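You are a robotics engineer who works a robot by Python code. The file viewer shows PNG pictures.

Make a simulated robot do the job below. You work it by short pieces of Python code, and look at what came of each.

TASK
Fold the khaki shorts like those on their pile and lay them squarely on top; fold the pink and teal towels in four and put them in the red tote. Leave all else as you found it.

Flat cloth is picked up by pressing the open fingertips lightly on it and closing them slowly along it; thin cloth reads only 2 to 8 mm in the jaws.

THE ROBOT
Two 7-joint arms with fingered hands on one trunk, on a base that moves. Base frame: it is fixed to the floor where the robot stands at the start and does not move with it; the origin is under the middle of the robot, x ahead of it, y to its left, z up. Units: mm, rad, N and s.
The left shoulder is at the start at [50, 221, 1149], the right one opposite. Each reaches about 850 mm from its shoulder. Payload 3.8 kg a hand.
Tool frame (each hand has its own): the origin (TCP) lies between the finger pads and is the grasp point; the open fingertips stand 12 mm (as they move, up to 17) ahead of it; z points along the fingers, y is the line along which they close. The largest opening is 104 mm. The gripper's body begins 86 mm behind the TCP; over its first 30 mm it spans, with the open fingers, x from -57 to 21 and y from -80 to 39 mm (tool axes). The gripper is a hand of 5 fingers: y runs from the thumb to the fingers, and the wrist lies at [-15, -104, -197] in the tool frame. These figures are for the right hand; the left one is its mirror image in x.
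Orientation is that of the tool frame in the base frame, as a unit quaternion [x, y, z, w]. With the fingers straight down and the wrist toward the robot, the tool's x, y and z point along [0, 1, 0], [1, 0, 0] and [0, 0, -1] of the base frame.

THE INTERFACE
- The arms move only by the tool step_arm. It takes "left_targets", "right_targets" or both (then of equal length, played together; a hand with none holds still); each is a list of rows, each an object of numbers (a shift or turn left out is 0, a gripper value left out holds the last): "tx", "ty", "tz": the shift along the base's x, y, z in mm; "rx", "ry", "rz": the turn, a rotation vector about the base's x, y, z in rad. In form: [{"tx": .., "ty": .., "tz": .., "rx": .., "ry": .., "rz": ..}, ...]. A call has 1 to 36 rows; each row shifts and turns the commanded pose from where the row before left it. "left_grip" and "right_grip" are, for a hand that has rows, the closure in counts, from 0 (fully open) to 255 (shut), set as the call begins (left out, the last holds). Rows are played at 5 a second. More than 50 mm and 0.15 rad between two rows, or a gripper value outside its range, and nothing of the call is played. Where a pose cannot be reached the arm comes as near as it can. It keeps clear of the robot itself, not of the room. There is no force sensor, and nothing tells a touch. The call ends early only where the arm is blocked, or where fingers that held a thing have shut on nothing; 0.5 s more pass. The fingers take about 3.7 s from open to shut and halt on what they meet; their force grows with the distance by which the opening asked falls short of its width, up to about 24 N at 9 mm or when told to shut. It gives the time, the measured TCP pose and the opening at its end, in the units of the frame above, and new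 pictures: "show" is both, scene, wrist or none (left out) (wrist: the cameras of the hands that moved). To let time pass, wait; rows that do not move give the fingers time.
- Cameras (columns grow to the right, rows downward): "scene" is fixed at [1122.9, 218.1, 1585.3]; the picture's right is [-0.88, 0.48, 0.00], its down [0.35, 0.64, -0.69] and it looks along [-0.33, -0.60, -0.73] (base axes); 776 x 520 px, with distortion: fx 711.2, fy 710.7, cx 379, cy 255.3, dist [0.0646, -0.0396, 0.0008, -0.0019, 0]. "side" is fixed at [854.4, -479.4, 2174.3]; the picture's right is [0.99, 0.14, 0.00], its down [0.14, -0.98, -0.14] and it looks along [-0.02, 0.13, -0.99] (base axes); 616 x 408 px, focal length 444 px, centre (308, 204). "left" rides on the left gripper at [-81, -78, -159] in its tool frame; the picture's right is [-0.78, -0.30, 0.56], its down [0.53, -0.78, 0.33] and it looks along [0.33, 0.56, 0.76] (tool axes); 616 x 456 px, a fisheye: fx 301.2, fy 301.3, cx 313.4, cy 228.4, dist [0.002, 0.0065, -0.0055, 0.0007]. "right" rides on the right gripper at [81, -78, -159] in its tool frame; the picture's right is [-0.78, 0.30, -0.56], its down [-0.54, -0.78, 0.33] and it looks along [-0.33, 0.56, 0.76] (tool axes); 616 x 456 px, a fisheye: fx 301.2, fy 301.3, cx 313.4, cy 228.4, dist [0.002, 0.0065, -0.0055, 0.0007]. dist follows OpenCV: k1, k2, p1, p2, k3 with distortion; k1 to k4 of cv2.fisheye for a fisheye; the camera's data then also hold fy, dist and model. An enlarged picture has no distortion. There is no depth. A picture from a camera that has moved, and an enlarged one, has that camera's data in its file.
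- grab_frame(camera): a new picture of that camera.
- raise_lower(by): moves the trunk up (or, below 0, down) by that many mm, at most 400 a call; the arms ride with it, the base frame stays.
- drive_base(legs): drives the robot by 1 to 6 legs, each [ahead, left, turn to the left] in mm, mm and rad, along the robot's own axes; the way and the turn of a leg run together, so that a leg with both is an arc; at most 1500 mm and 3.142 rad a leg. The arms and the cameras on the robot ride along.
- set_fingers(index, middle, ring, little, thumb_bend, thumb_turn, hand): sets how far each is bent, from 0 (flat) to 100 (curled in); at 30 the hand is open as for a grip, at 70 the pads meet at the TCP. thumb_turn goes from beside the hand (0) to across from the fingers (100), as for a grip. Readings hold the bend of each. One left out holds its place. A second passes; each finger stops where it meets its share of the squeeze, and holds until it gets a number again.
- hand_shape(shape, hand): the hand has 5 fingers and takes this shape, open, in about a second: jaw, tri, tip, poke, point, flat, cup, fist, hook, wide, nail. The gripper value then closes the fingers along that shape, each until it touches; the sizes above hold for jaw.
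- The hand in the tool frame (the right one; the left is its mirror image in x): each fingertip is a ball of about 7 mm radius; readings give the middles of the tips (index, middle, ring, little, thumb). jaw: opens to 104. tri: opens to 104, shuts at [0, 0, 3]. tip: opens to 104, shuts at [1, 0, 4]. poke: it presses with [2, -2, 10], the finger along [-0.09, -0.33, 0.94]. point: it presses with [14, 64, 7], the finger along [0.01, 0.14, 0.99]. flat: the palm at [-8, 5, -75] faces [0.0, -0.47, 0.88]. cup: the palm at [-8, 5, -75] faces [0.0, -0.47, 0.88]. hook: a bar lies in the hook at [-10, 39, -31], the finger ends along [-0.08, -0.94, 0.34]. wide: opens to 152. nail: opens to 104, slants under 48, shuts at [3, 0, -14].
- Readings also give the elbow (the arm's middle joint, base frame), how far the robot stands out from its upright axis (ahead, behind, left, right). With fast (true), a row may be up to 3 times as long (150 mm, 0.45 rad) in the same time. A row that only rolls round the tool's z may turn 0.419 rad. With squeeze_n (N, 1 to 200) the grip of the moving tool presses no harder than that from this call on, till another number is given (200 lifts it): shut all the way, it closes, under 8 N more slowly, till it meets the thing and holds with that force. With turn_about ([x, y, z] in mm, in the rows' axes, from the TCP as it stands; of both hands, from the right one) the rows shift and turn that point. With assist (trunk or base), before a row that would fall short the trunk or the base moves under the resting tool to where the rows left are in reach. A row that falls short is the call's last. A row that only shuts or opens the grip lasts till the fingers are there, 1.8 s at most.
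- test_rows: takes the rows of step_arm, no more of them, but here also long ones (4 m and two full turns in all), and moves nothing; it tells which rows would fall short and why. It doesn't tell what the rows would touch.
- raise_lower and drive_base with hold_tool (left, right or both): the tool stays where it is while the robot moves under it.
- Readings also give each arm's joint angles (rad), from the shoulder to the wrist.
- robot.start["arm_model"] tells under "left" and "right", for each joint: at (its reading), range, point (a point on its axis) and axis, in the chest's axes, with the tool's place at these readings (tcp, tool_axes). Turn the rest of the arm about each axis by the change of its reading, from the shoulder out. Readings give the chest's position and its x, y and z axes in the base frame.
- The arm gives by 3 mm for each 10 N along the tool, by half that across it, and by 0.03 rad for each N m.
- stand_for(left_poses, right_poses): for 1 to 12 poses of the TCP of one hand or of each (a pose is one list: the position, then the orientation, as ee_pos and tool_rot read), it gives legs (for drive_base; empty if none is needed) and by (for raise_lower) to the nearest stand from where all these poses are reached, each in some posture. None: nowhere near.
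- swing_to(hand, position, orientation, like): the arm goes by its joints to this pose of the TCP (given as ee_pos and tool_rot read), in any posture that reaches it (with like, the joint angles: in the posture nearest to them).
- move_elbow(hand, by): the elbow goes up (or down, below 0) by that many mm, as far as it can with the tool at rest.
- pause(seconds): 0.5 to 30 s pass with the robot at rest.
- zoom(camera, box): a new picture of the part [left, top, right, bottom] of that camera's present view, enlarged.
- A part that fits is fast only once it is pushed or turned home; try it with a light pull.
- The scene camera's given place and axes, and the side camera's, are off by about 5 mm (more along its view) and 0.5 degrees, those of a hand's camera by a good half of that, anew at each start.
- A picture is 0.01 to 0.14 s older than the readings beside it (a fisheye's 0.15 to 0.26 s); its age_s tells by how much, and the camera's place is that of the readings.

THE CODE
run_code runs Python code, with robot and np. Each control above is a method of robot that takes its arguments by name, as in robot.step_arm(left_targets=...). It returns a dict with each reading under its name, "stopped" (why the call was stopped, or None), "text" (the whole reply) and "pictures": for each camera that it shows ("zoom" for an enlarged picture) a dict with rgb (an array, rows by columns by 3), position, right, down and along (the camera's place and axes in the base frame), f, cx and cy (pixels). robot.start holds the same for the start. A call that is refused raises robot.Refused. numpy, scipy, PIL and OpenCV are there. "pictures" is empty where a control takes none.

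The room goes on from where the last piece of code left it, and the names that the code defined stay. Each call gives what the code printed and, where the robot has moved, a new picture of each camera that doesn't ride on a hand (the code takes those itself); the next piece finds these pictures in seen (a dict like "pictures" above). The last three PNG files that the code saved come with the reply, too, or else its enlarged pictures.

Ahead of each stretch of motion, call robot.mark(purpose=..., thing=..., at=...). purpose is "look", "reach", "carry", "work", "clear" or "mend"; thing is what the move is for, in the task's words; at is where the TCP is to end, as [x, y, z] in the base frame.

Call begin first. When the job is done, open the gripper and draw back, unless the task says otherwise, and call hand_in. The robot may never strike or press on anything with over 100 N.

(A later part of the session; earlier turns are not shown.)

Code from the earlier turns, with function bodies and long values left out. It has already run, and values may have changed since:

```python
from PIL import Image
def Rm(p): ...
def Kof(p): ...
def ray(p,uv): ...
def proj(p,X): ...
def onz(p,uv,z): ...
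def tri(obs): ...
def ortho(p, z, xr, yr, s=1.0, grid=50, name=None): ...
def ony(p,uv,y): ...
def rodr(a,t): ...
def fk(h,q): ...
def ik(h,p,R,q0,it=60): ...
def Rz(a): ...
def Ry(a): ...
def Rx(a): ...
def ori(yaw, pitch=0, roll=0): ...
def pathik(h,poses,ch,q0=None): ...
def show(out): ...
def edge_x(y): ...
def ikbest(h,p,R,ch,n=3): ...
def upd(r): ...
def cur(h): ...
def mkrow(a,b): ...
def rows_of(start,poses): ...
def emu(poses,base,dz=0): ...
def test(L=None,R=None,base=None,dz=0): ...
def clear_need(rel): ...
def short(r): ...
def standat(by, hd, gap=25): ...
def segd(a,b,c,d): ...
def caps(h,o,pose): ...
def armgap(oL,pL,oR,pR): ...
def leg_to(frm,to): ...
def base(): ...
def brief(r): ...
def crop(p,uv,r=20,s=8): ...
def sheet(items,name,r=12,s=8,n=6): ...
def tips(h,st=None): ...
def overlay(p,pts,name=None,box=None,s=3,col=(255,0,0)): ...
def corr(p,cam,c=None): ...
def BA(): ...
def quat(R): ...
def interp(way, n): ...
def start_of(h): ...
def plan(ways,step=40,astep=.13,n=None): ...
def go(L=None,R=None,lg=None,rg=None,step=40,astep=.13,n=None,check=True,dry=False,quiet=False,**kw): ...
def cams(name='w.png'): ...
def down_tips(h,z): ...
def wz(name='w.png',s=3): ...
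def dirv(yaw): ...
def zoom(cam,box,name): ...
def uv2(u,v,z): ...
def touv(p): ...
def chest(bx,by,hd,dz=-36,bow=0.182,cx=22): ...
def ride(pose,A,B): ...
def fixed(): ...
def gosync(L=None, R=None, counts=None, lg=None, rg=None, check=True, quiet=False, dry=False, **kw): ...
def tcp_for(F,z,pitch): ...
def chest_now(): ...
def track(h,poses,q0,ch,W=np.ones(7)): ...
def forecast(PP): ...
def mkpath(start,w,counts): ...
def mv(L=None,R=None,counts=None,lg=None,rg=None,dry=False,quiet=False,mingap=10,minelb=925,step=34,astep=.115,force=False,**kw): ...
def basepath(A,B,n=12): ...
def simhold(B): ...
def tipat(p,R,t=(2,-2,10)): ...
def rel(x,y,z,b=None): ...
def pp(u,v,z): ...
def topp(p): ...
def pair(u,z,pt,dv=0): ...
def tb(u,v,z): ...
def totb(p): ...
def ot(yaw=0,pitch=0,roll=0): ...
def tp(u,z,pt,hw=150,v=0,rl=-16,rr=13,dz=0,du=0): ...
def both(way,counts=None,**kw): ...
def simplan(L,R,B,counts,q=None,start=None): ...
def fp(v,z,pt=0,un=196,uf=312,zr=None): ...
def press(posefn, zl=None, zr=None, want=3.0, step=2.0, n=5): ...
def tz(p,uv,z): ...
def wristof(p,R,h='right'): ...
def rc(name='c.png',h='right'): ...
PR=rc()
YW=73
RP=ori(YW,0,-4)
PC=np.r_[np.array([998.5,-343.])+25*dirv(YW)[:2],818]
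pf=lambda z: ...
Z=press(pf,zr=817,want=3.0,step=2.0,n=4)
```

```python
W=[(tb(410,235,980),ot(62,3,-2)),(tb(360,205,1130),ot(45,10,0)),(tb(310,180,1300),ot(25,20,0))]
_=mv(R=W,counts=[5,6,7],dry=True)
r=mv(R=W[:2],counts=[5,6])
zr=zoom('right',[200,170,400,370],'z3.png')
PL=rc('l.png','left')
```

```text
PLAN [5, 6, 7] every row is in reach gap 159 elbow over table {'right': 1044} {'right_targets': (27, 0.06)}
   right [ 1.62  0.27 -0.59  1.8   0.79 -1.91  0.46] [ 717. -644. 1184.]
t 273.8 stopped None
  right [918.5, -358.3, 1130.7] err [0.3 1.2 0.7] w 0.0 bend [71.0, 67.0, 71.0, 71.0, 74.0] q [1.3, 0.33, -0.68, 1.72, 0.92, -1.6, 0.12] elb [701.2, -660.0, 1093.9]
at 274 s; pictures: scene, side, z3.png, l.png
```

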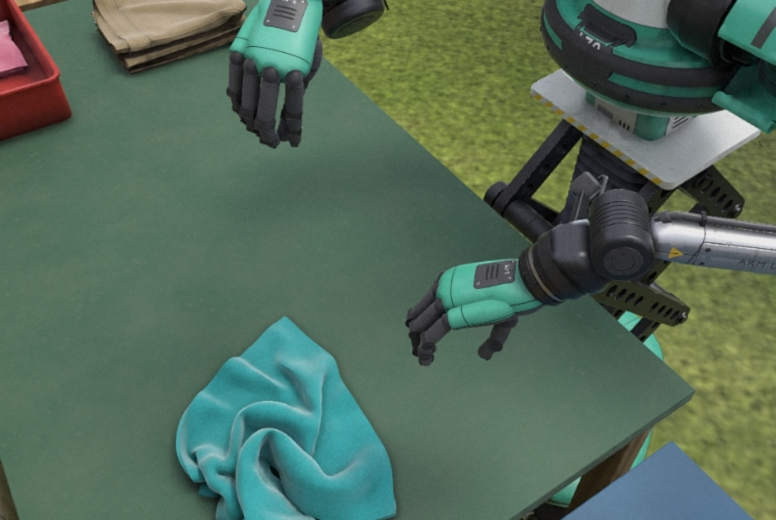

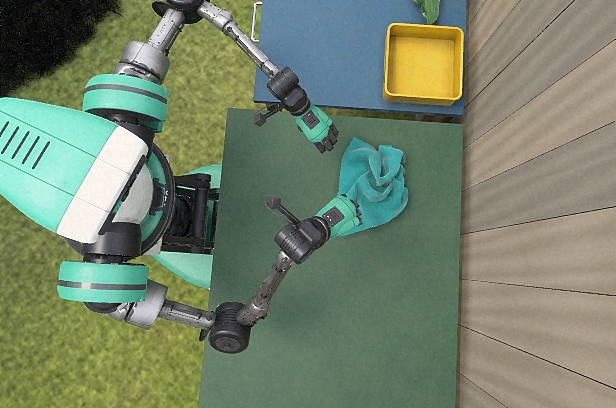

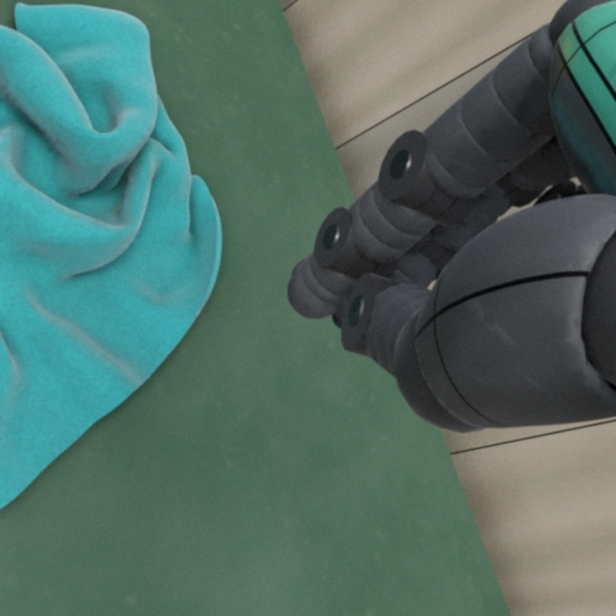

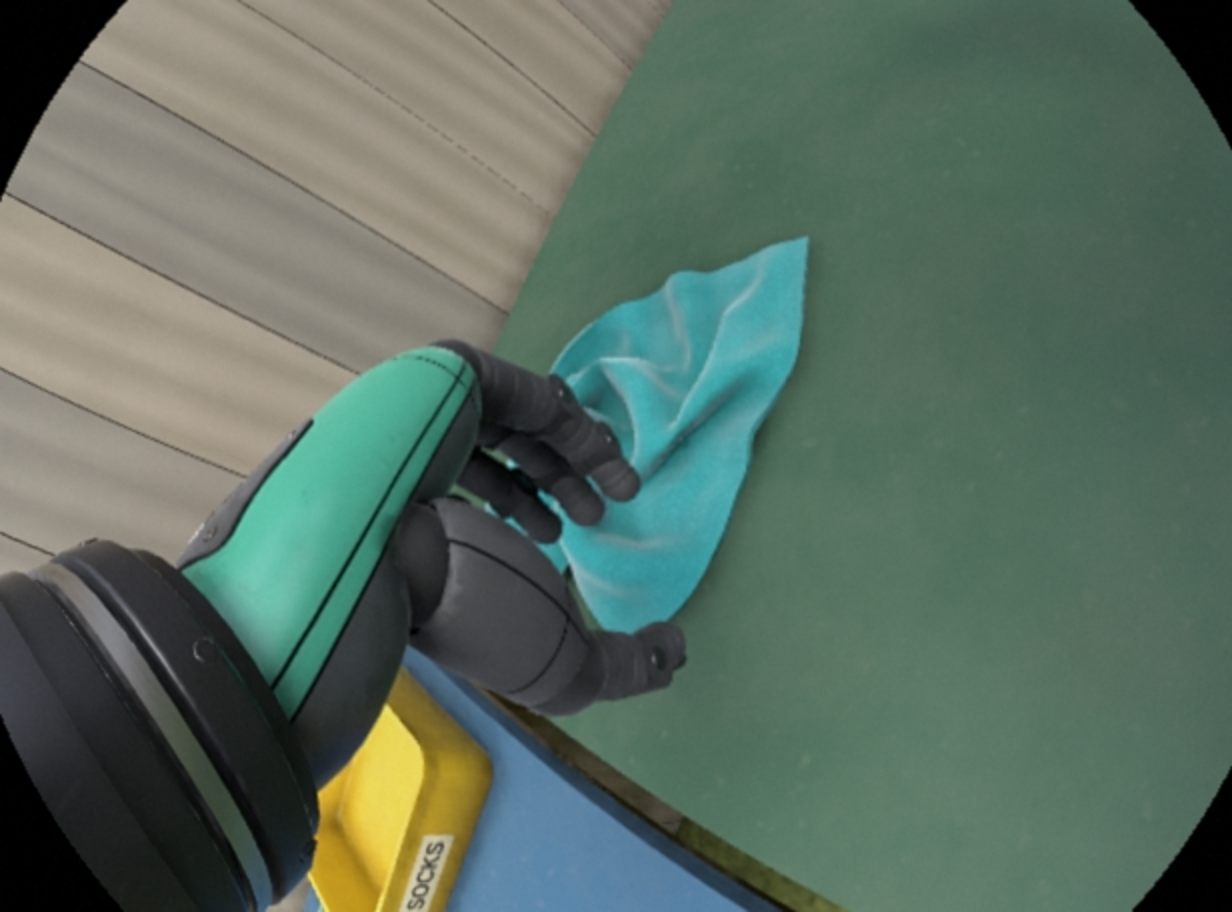

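```python
zt=zoom('scene',[160,300,420,520],'z1.png')
PR=rc()
ortho(zt,809,(850,1180),(-440,-60),2.5,name='o.png')
print(onz(PL,(808/2,237/2),809))
```

```text
[[ 940.6 -390.7  809. ]]
at 274 s; pictures: z1.png, c.png, o.png
```

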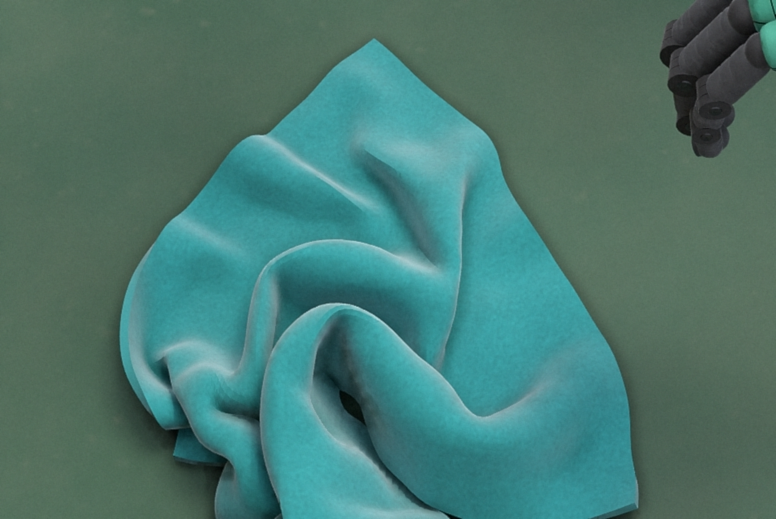

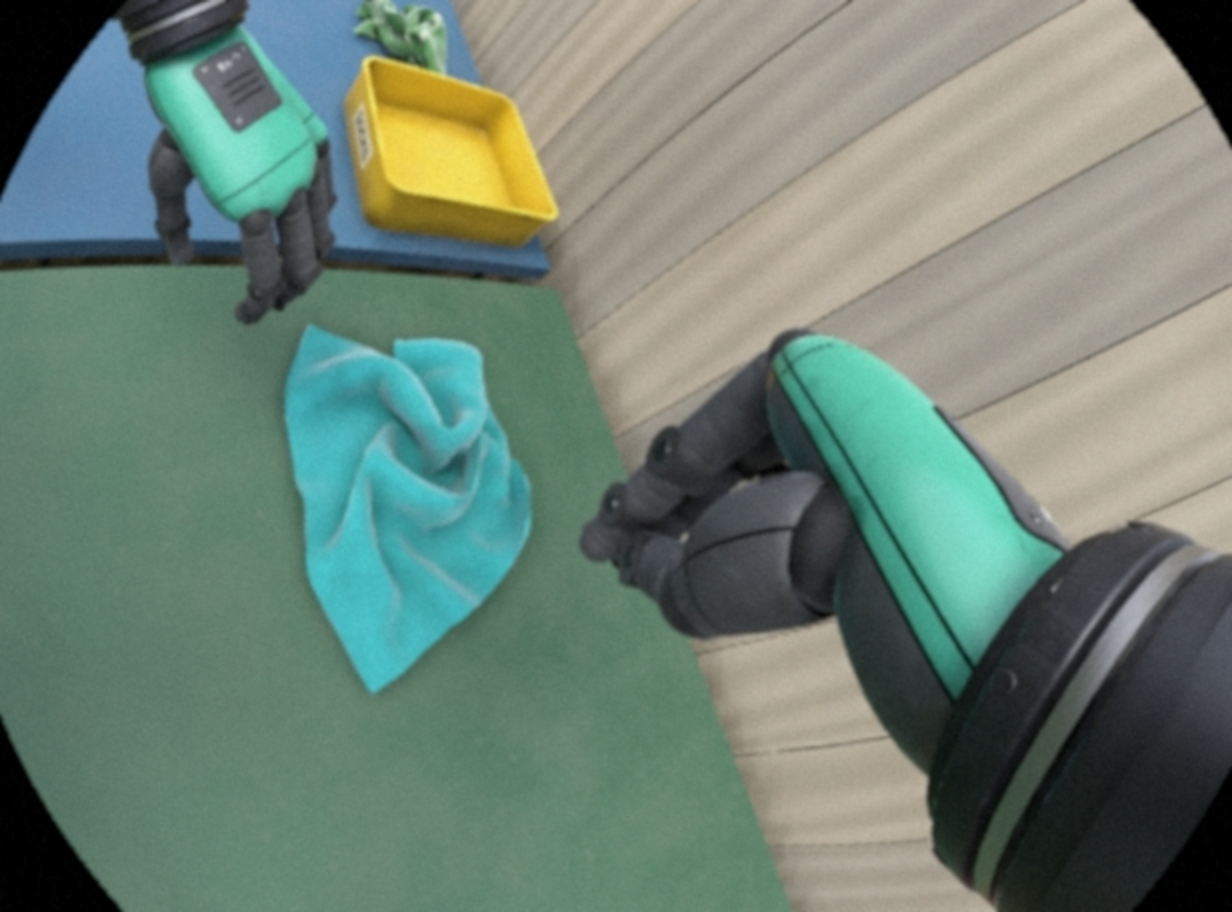

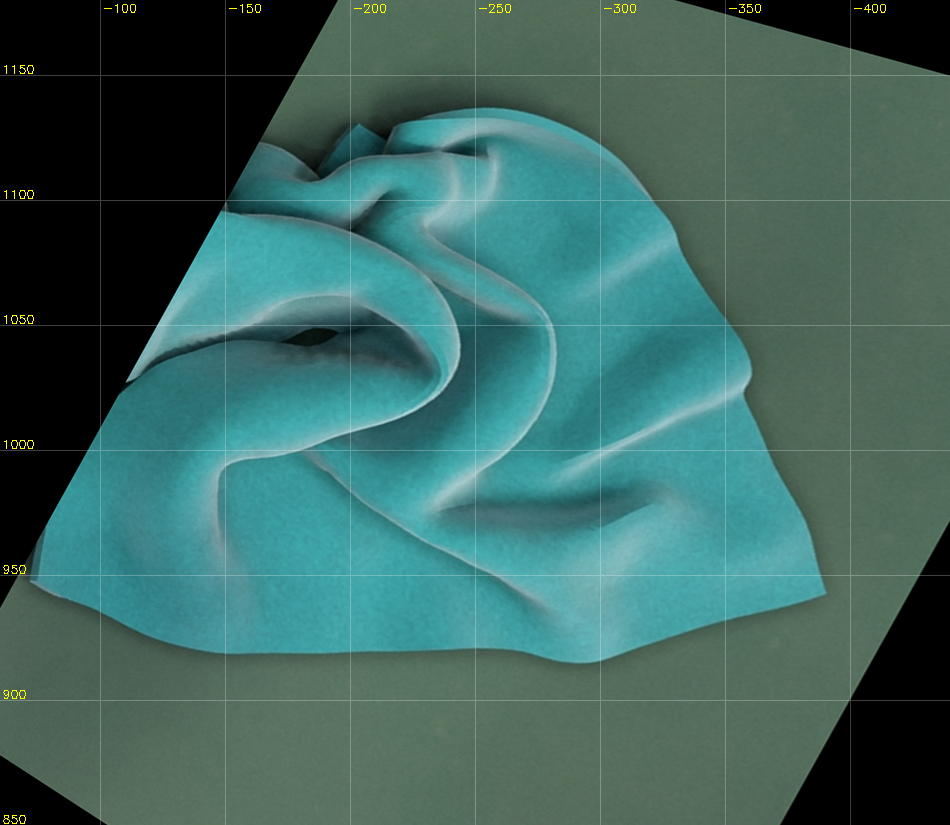

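```python
zd=zoom('side',[325,125,415,185],'z2.png')
zr=zoom('right',[125,140,235,250],'z3.png')
zt2=zoom('scene',[300,430,435,520],'z1.png')
```

```text
at 274 s; pictures: z2.png, z3.png, z1.png
```

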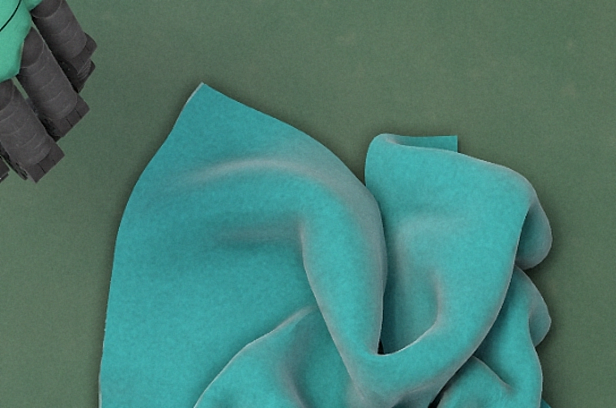

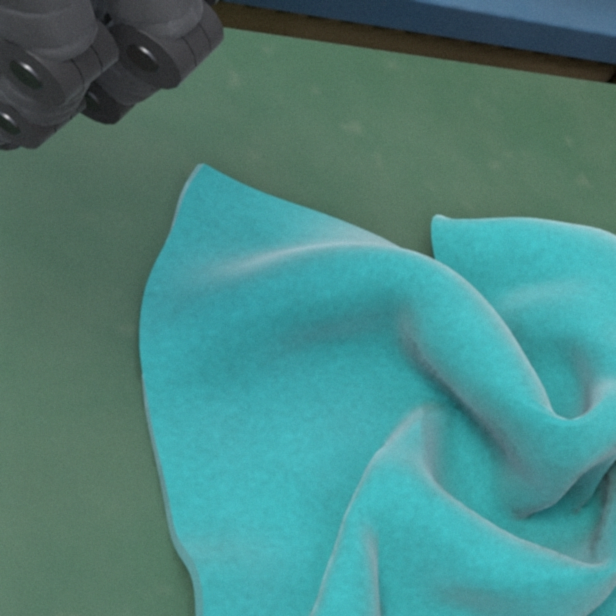

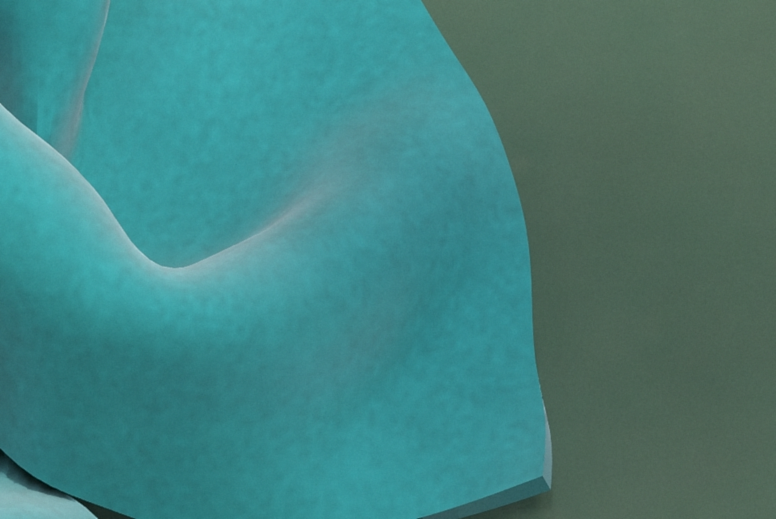

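```python
print('D',tri([(zd,(202,83)),(zr,(202,165)),(zt2,(543,477))]))
print('C',tri([(zt,(375,39)),(PR,(373/2,692/2)),(PL,(808/2,237/2))]))
ortho(zd,815,(890,1070),(-200,-40),4,grid=20,name='o1.png')
ortho(zr,815,(890,1070),(-200,-40),4,grid=20,name='o2.png')
ortho(zt2,815,(890,1070),(-200,-40),4,grid=20,name='o3.png')
Image.fromarray(np.hstack([np.array(Image.open(f'o{i}.png').convert('RGB')) for i in(1,2,3)])).save('o.png')
```

```text
D (array([948. , -73. , 808.7]), [array([-5.6,  2.7]), array([ 7.1, -1.5]), array([1.8, 6.2])])
C (array([ 942.2, -393. ,  805.7]), [array([-1.8, -1.2]), array([-0.2, -0.6]), array([0.6, 0.1])])
at 274 s; pictures: o2.png, o3.png, o.png
```

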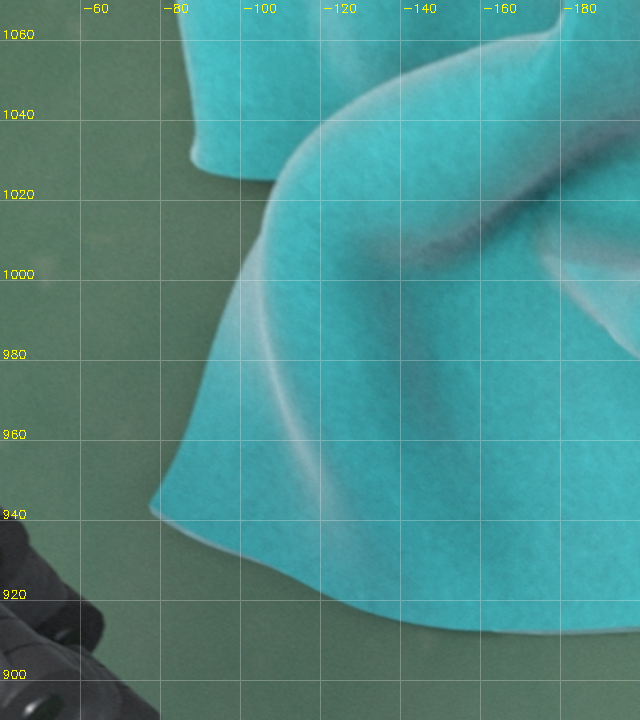

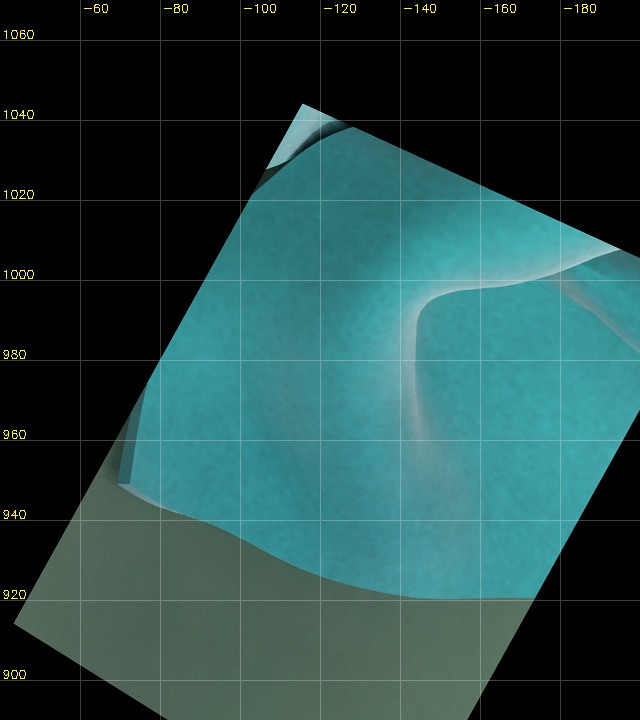

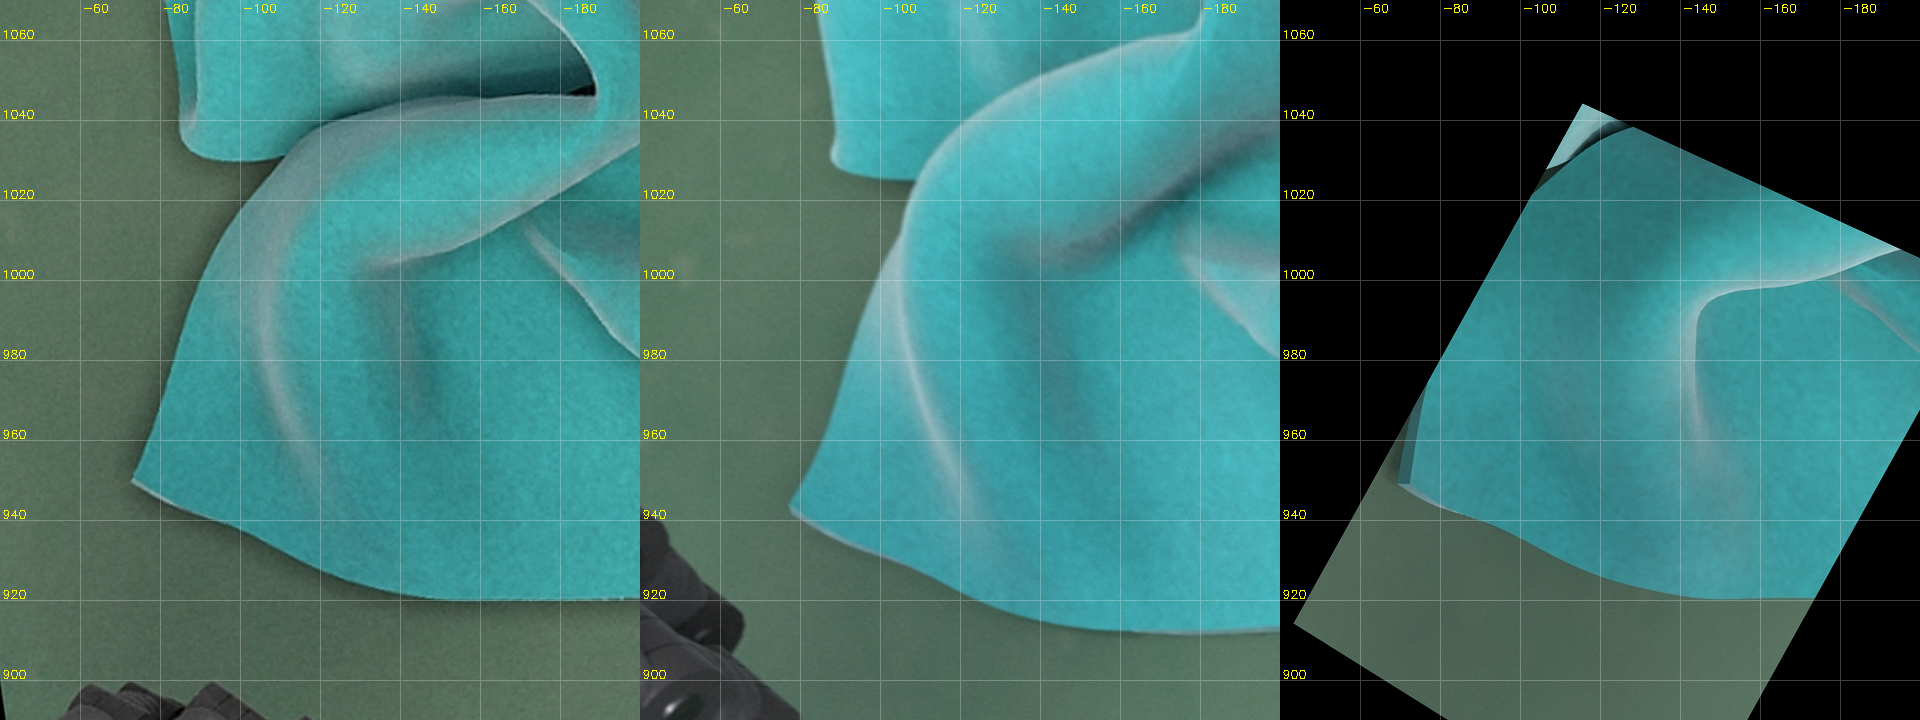

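```python
YL,YR=-80,55
RL=ori(YL,0,3);RR=ori(YR,0,-2)
CL=np.array([954.,-88.])+35*dirv(YL)[:2];CR=np.array([948.,-377.])+33*dirv(YR)[:2]
pf=lambda z:{h:(np.r_[c,z.get(h,0)],R_) for h,c,R_ in(('left',CL,RL),('right',CR,RR))}
robot.mark(purpose='mend',thing='teal towel',at=[float(CR[0]),float(CR[1]),818.])
L=[(np.r_[CL+[-45,-4],925],ori(-66,3,2)),(np.r_[CL,858],RL)]
R=[(np.r_[CR+[-15,0],975],ori(53,3,-1)),(np.r_[CR,858],RR)]
_=mv(L=L+[(np.r_[CL,814],RL)],R=R+[(np.r_[CR,814],RR)],counts=[5,5,3],dry=True)
r=mv(L=L,R=R,counts=[5,5],lg=118,rg=126)
PL,PR=cams('c.png')
zt=zoom('scene',[160,280,450,520],'z1.png')
```

```text
PLAN [5, 5, 3] every row is in reach gap 154 elbow over table {'left': 1079, 'right': 995} {'left_targets': (21, 0.09), 'right_targets': (35, 0.03)}
   left [ 1.26  0.57 -1.24  0.79  1.9  -1.21 -1.48] [ 624.  -10. 1079.]
   right [ 0.93  0.27 -0.85  1.24  0.87 -1.05 -0.28] [ 653. -641.  995.]
t 276.4 stopped None
  left [959.5, -122.8, 857.9] err [-0.6 -0.3 -0.1] w 54.3 bend [49.0, 48.0, 48.0, 48.0, 49.0] q [1.29, 0.63, -1.19, 0.9, 1.86, -1.27, -1.38] elb [619.0, 4.0, 1092.1]
  right [966.7, -349.2, 858.4] err [-0.2  0.8  0.4] w 52.4 bend [50.0, 50.0, 50.0, 50.0, 50.0] q [0.97, 0.28, -0.82, 1.31, 0.88, -1.15, -0.24] elb [661.2, -644.0, 1006.0]
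at 276 s; pictures: scene, side, c.png, z1.png
```

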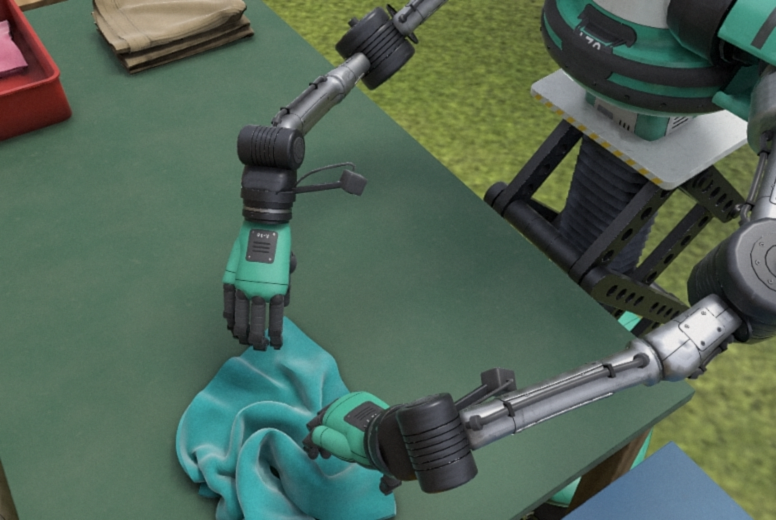

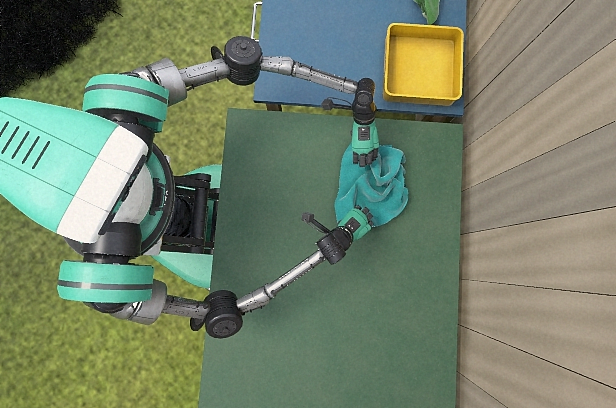

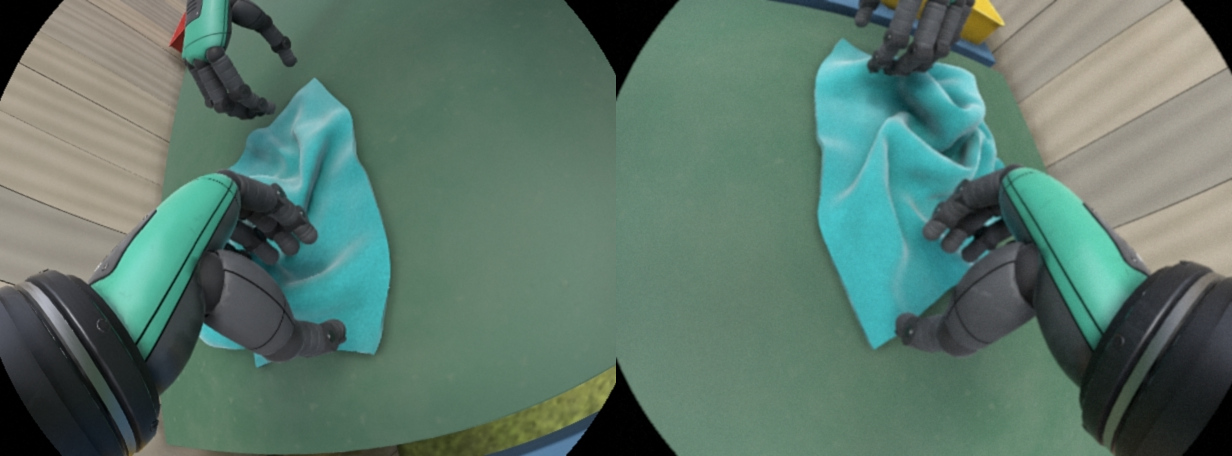

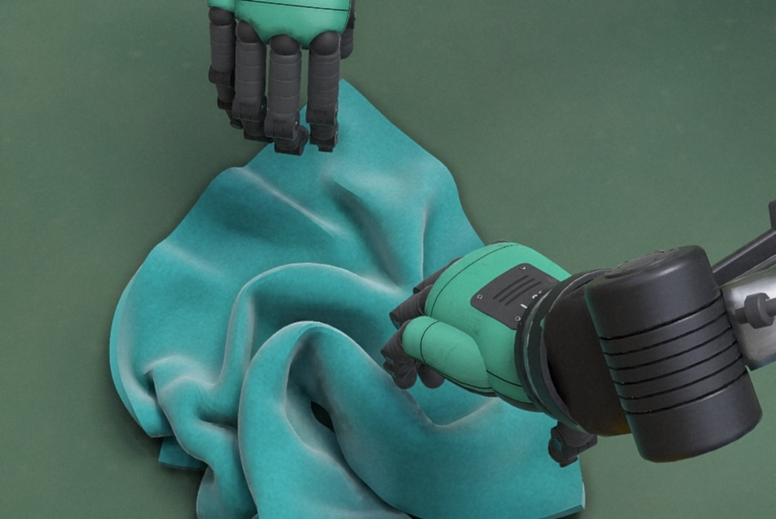

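```python
Dm=onz(PL,(375,353),809)[0];Cm=onz(PR,(875-616,349),809)[0];print(Dm,Cm)
print(np.array(tips('left')).round(1),np.array(tips('right')).round(1))
dl=np.clip(Dm[:2]-[948,-73],-6,6);dr=np.clip(Cm[:2]-[942,-392],-6,6);print(dl,dr)
CL=CL+dl;CR=CR+dr+[0,-1]
P_=pf({'left':817,'right':817});P1=pf({'left':835,'right':835})
r=mv(L=[P1['left'],P_['left']],R=[P1['right'],P_['right']],counts=[2,2])
Z=press(pf,zl=817,zr=817,want=3.5,step=2.0,n=4);print(Z)
def z2(box_l=(250,190,420,360),box_r=(196,190,366,360),name='z.png'):
    a=zoom('left',list(box_l),'_a.png');b=zoom('right',list(box_r),'_b.png')
    import os;os.remove('_a.png');os.remove('_b.png')
    Image.fromarray(np.hstack([a['rgb'],b['rgb']])).save(name);return a,b
a,b=z2((250,210,420,380),(196,210,366,380))
```

```text
[952.  -72.9 809. ] [ 944.8 -391.5  809. ]
[[ 960.2 -158.   853.7]
 [ 977.2 -155.5  855.3]
 [ 992.  -154.1  857.5]
 [1008.2 -152.7  872. ]
 [ 953.1  -88.2  855. ]] [[ 981.3 -317.3  854.5]
 [ 995.7 -327.8  854.5]
 [1008.8 -337.7  858.3]
 [1020.7 -344.4  871.8]
 [ 947.5 -378.1  856.2]]
[4.  0.1] [2.8 0.5]
t 277.7 stopped None
  left [964.2, -122.9, 818.7] err [ 0.2 -0.5  1.7] w 54.5 bend [49.0, 48.0, 48.0, 48.0, 49.0] q [1.27, 0.56, -1.22, 0.77, 1.89, -1.23, -1.48] elb [626.8, -13.1, 1080.0]
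  right [970.0, -348.9, 818.3] err [0.2 1.5 1.3] w 52.4 bend [50.0, 49.0, 50.0, 50.0, 50.0] q [0.94, 0.25, -0.83, 1.23, 0.87, -1.06, -0.29] elb [655.0, -638.0, 996.0]
{'left': (np.float64(815.2), np.float64(818.7)), 'right': (815.0, np.float64(816.8))}
{'left': np.float64(815.2), 'right': np.float64(813.3)}
at 278 s; pictures: scene, side, z.png
```

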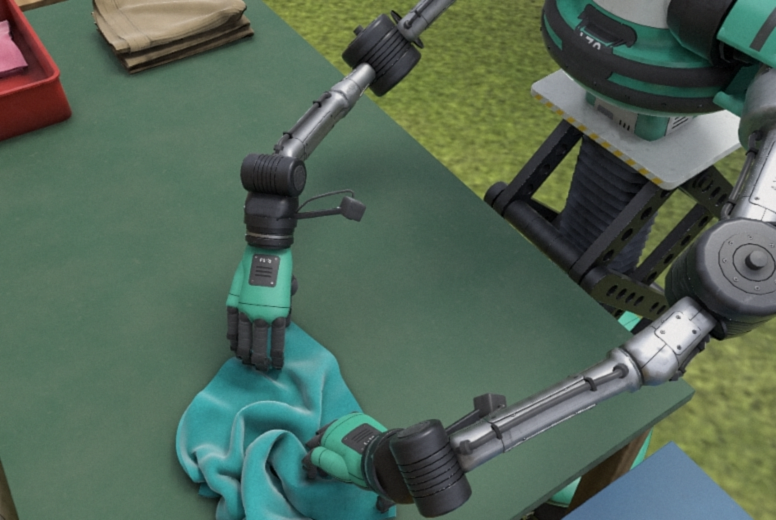

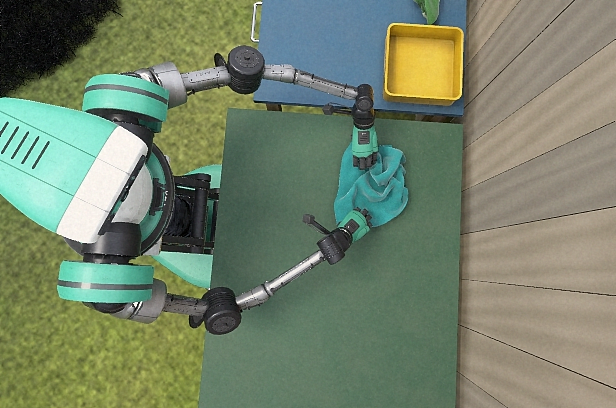

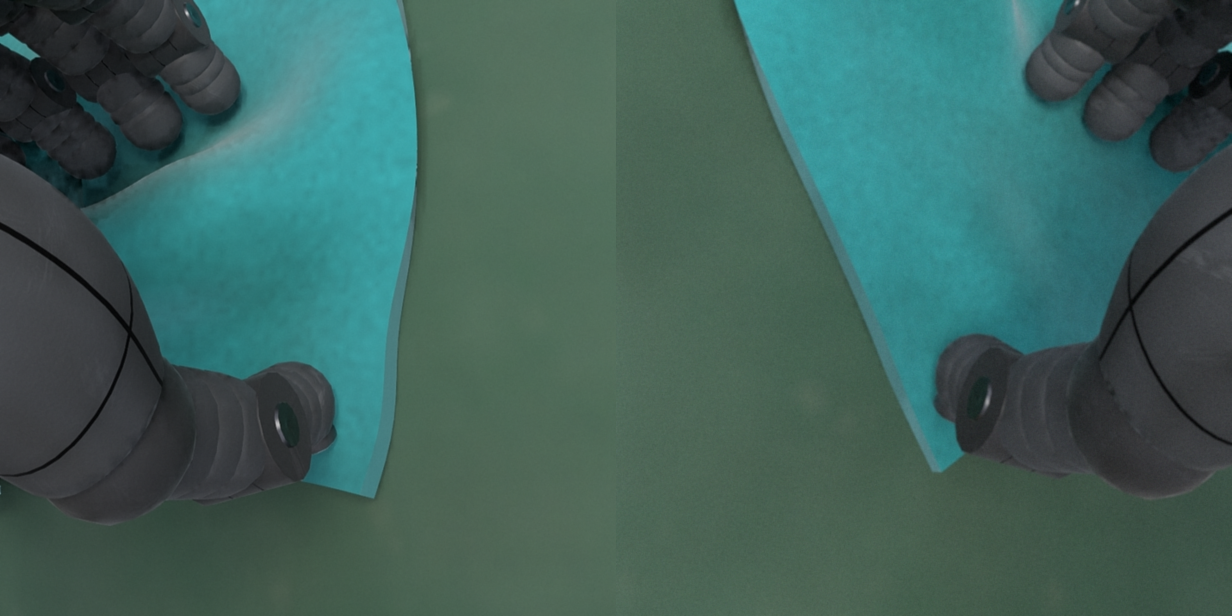

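```python
P_=pf({'left':Z['left'],'right':Z['right']})
r=mv(L=[P_['left'],P_['left']],R=[P_['right'],P_['right']],counts=[1,10],lg=255,rg=255)
a,b=z2((250,190,420,360),(196,190,366,360))
```

```text
t 281.1 stopped None
  left [964.9, -125.3, 819.5] err [ 0.9 -2.9  4.3] w 0.0 bend [68.0, 70.0, 71.0, 72.0, 70.0] q [1.27, 0.55, -1.22, 0.76, 1.89, -1.23, -1.48] elb [628.0, -14.9, 1080.0]
  right [969.7, -348.6, 817.0] err [-0.1  1.8  3.7] w 0.0 bend [68.0, 71.0, 72.0, 71.0, 70.0] q [0.93, 0.25, -0.83, 1.22, 0.87, -1.06, -0.29] elb [654.0, -637.1, 994.9]
at 281 s; pictures: scene, side, z.png
```

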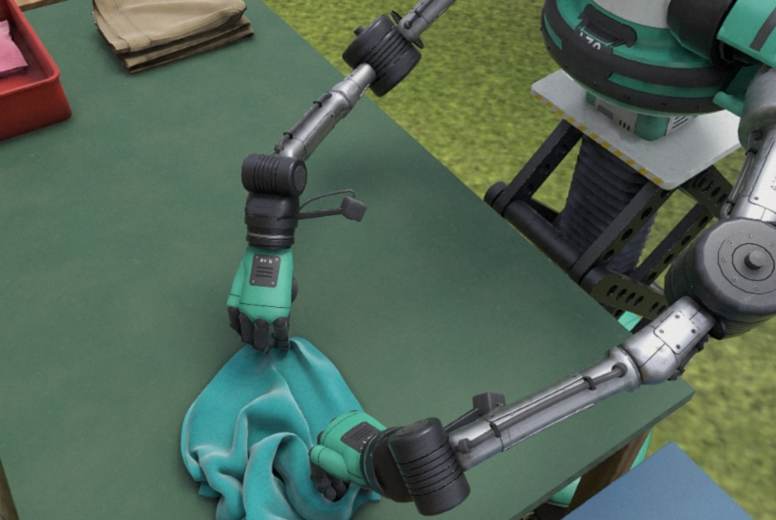

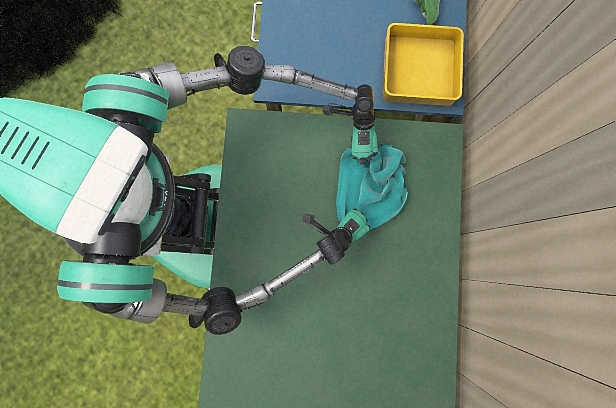

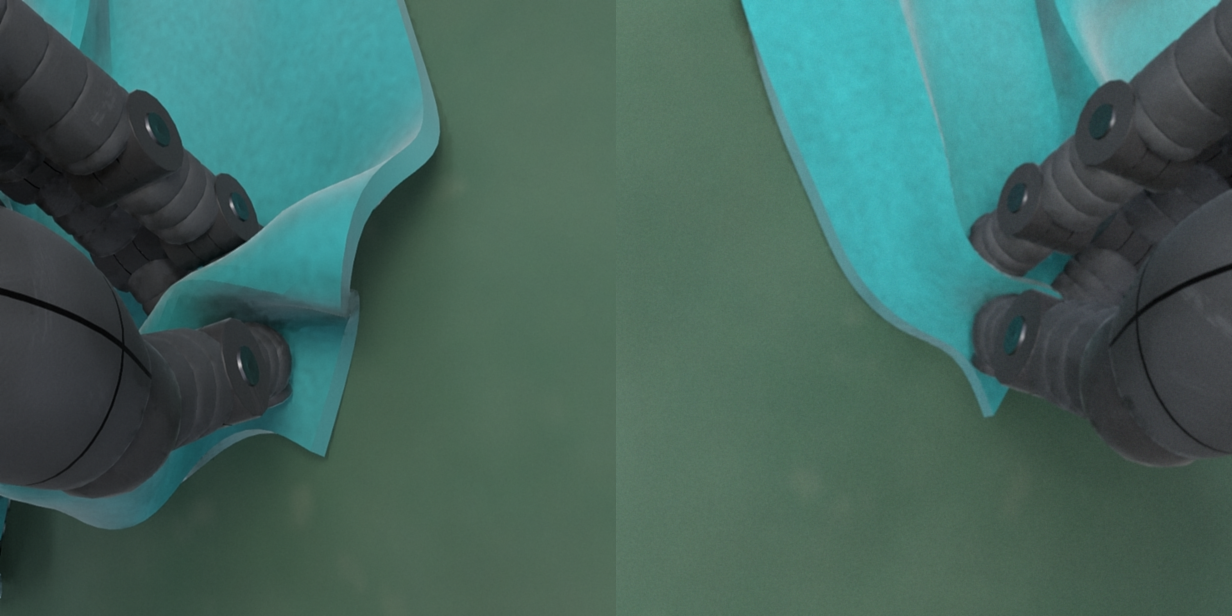

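```python
zr=zoom('right',[240,230,330,320],'z1.png')
PL=corr(robot.grab_frame(camera='left')['pictures']['left'],'left');uv=proj(PL,cur('right')[0])[0];print(uv)
zl=zoom('left',[int(uv[0]-50),max(0,int(uv[1]-50)),int(uv[0]+50),max(0,int(uv[1]-50))+100],'z2.png')
zt=zoom('scene',[205,300,335,390],'z3.png')
print(np.array(tips('right')).round(1),np.array(tips('left')).round(1))
```

```text
[282.6  87. ]
[[ 965.7 -340.7  811.5]
 [ 982.7 -352.8  814.1]
 [ 992.3 -365.1  817.9]
 [1006.1 -371.7  830.6]
 [ 963.7 -355.6  812.6]] [[ 958.7 -130.5  813.7]
 [ 977.9 -127.9  815.3]
 [ 992.1 -120.3  820.3]
 [1006.7 -119.6  833.9]
 [ 964.6 -113.9  815.1]]
at 281 s; pictures: z1.png, z2.png, z3.png
```

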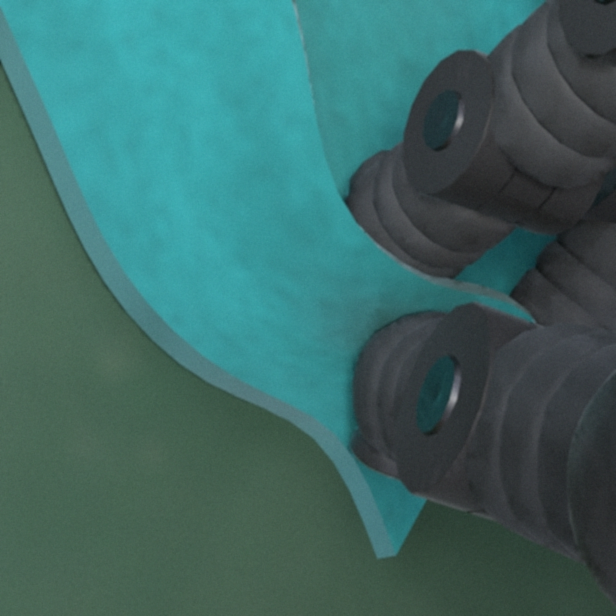

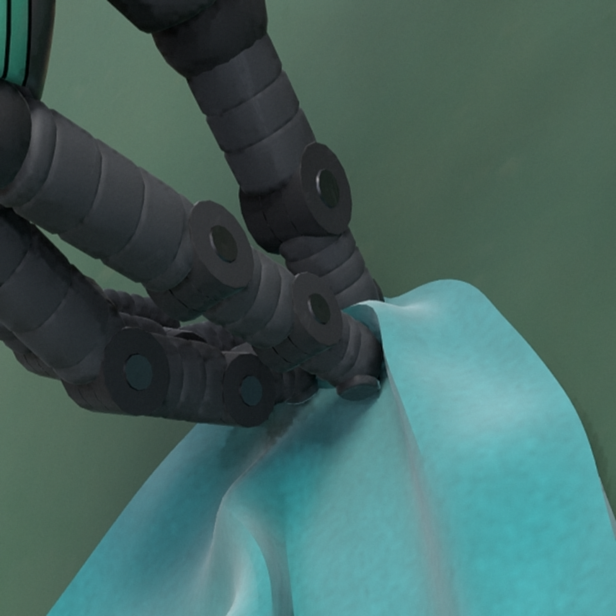

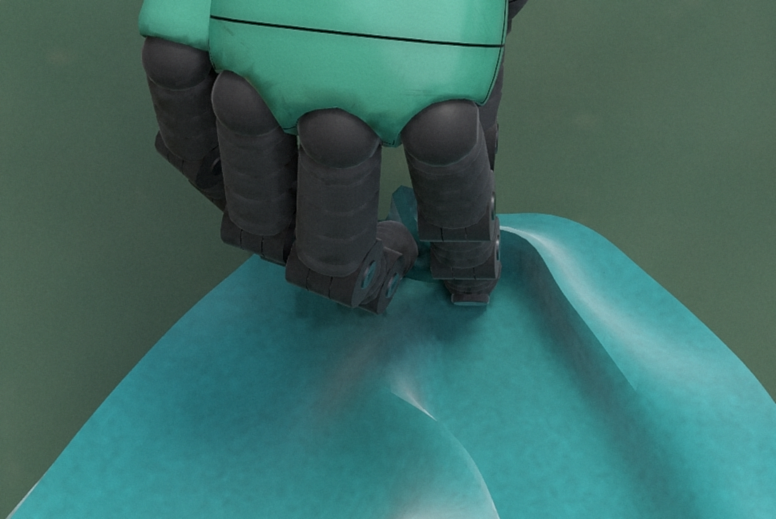

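```python
def pair(u,v,z,hw,yl,yr,pt=0,rl=0,rr=0,du=0,dz=0):
    return (tb(u+du,v+hw,z+dz),ot(yl,pt,rl)),(tb(u-du,v-hw,z-dz),ot(yr,pt,rr))
print(totb(CL),totb(CR))
robot.mark(purpose='work',thing='teal towel',at=[float(x) for x in tb(400,90,1185)])
r=both([pair(421,321,850,115,-83,51,0,2,-1,du=2),pair(421,318,930,116,-74,48,0,0,0,du=1)],[3,5])
a,b=z2((240,150,450,360),(166,150,376,360))
zt=zoom('scene',[160,200,480,520],'z3.png')
```

```text
[422.9 438.2] [412.1 210.3]
t 283.3 stopped None
  left [963.0, -126.7, 930.1] err [-0.5 -0.1  0.1] w 0.0 bend [68.0, 70.0, 71.0, 72.0, 70.0] q [1.41, 0.7, -1.22, 1.04, 1.86, -1.27, -1.07] elb [615.0, 22.0, 1122.1]
  right [979.0, -357.0, 930.9] err [0.7 1.1 0.9] w 0.0 bend [66.0, 71.0, 72.0, 72.0, 70.0] q [1.09, 0.29, -0.78, 1.33, 0.93, -1.28, -0.16] elb [679.0, -646.9, 1034.9]
at 284 s; pictures: scene, side, z.png, z3.png
```

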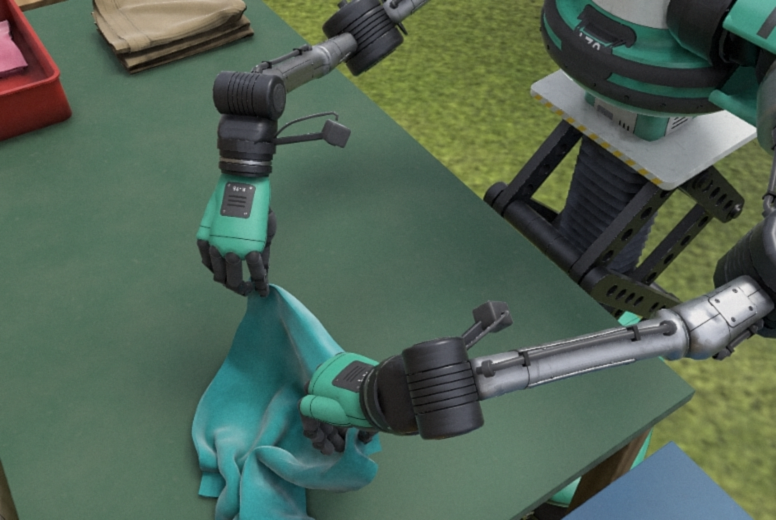

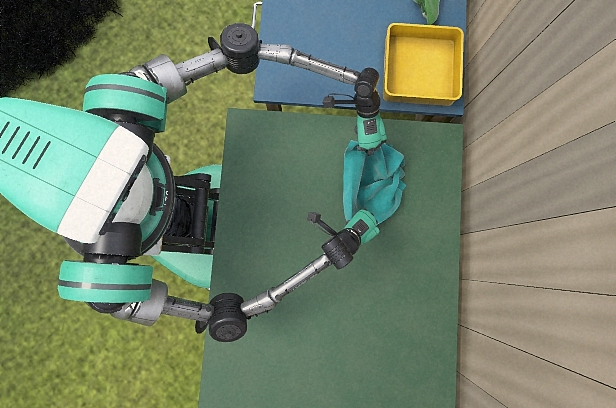

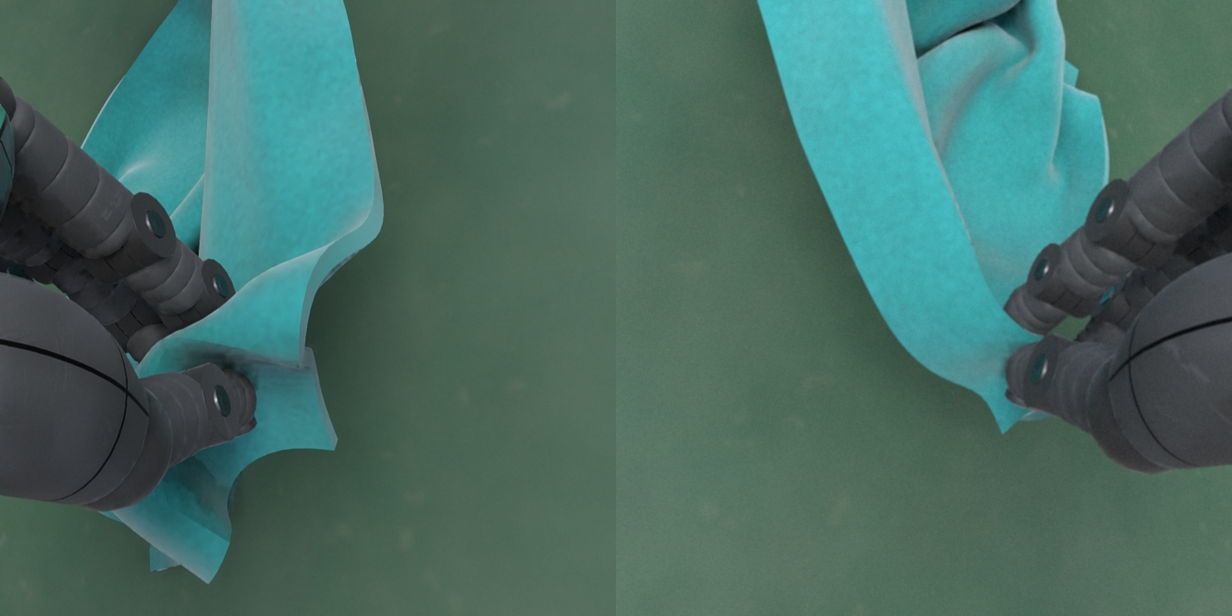

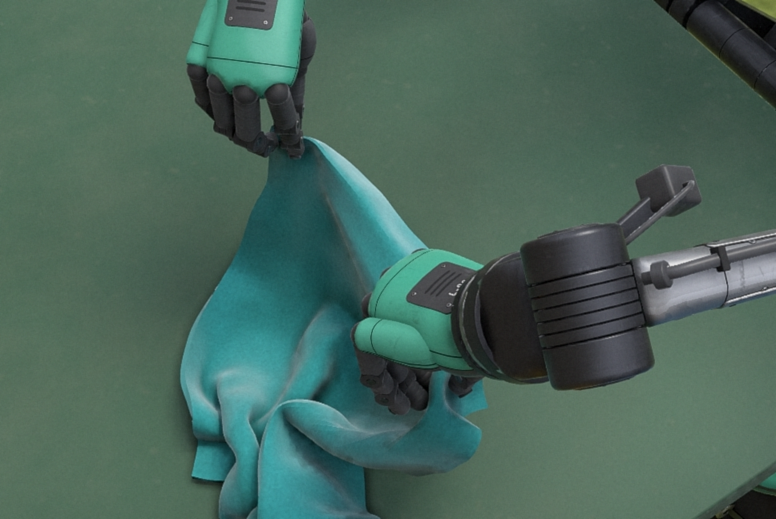

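```python
way=[pair(416,295,1040,117,-50,34,0,-5,5),pair(405,245,1150,120,-14,12,0,-12,12)]
_=both(way,[6,8],dry=True)
r=both(way,[6,8])
PL,PR=cams('c.png')
zt=zoom('scene',[100,0,620,480],'z3.png')
```

```text
PLAN [6, 8] every row is in reach gap 135 elbow over table {'left': 1129, 'right': 1040} {'left_targets': (20, 0.08), 'right_targets': (20, 0.05)}
   left [ 1.81  0.79 -1.29  1.5   1.5  -1.3   0.56] [ 602.   41. 1215.]
   right [ 1.36  0.38 -0.56  1.51  0.89 -1.72  0.53] [ 703. -675. 1113.]
t 287.4 stopped None
  left [951.3, -197.3, 1149.6] err [-0.2 -0.7 -0.4] w 0.0 bend [69.0, 70.0, 71.0, 72.0, 70.0] q [1.79, 0.78, -1.27, 1.5, 1.48, -1.3, 0.56] elb [602.1, 41.1, 1214.0]
  right [969.5, -435.4, 1150.2] err [0.6 0.6 0.2] w 0.0 bend [67.0, 70.0, 72.0, 72.0, 70.0] q [1.35, 0.36, -0.55, 1.5, 0.87, -1.72, 0.52] elb [703.0, -672.0, 1113.0]
at 288 s; pictures: scene, side, c.png, z3.png
```

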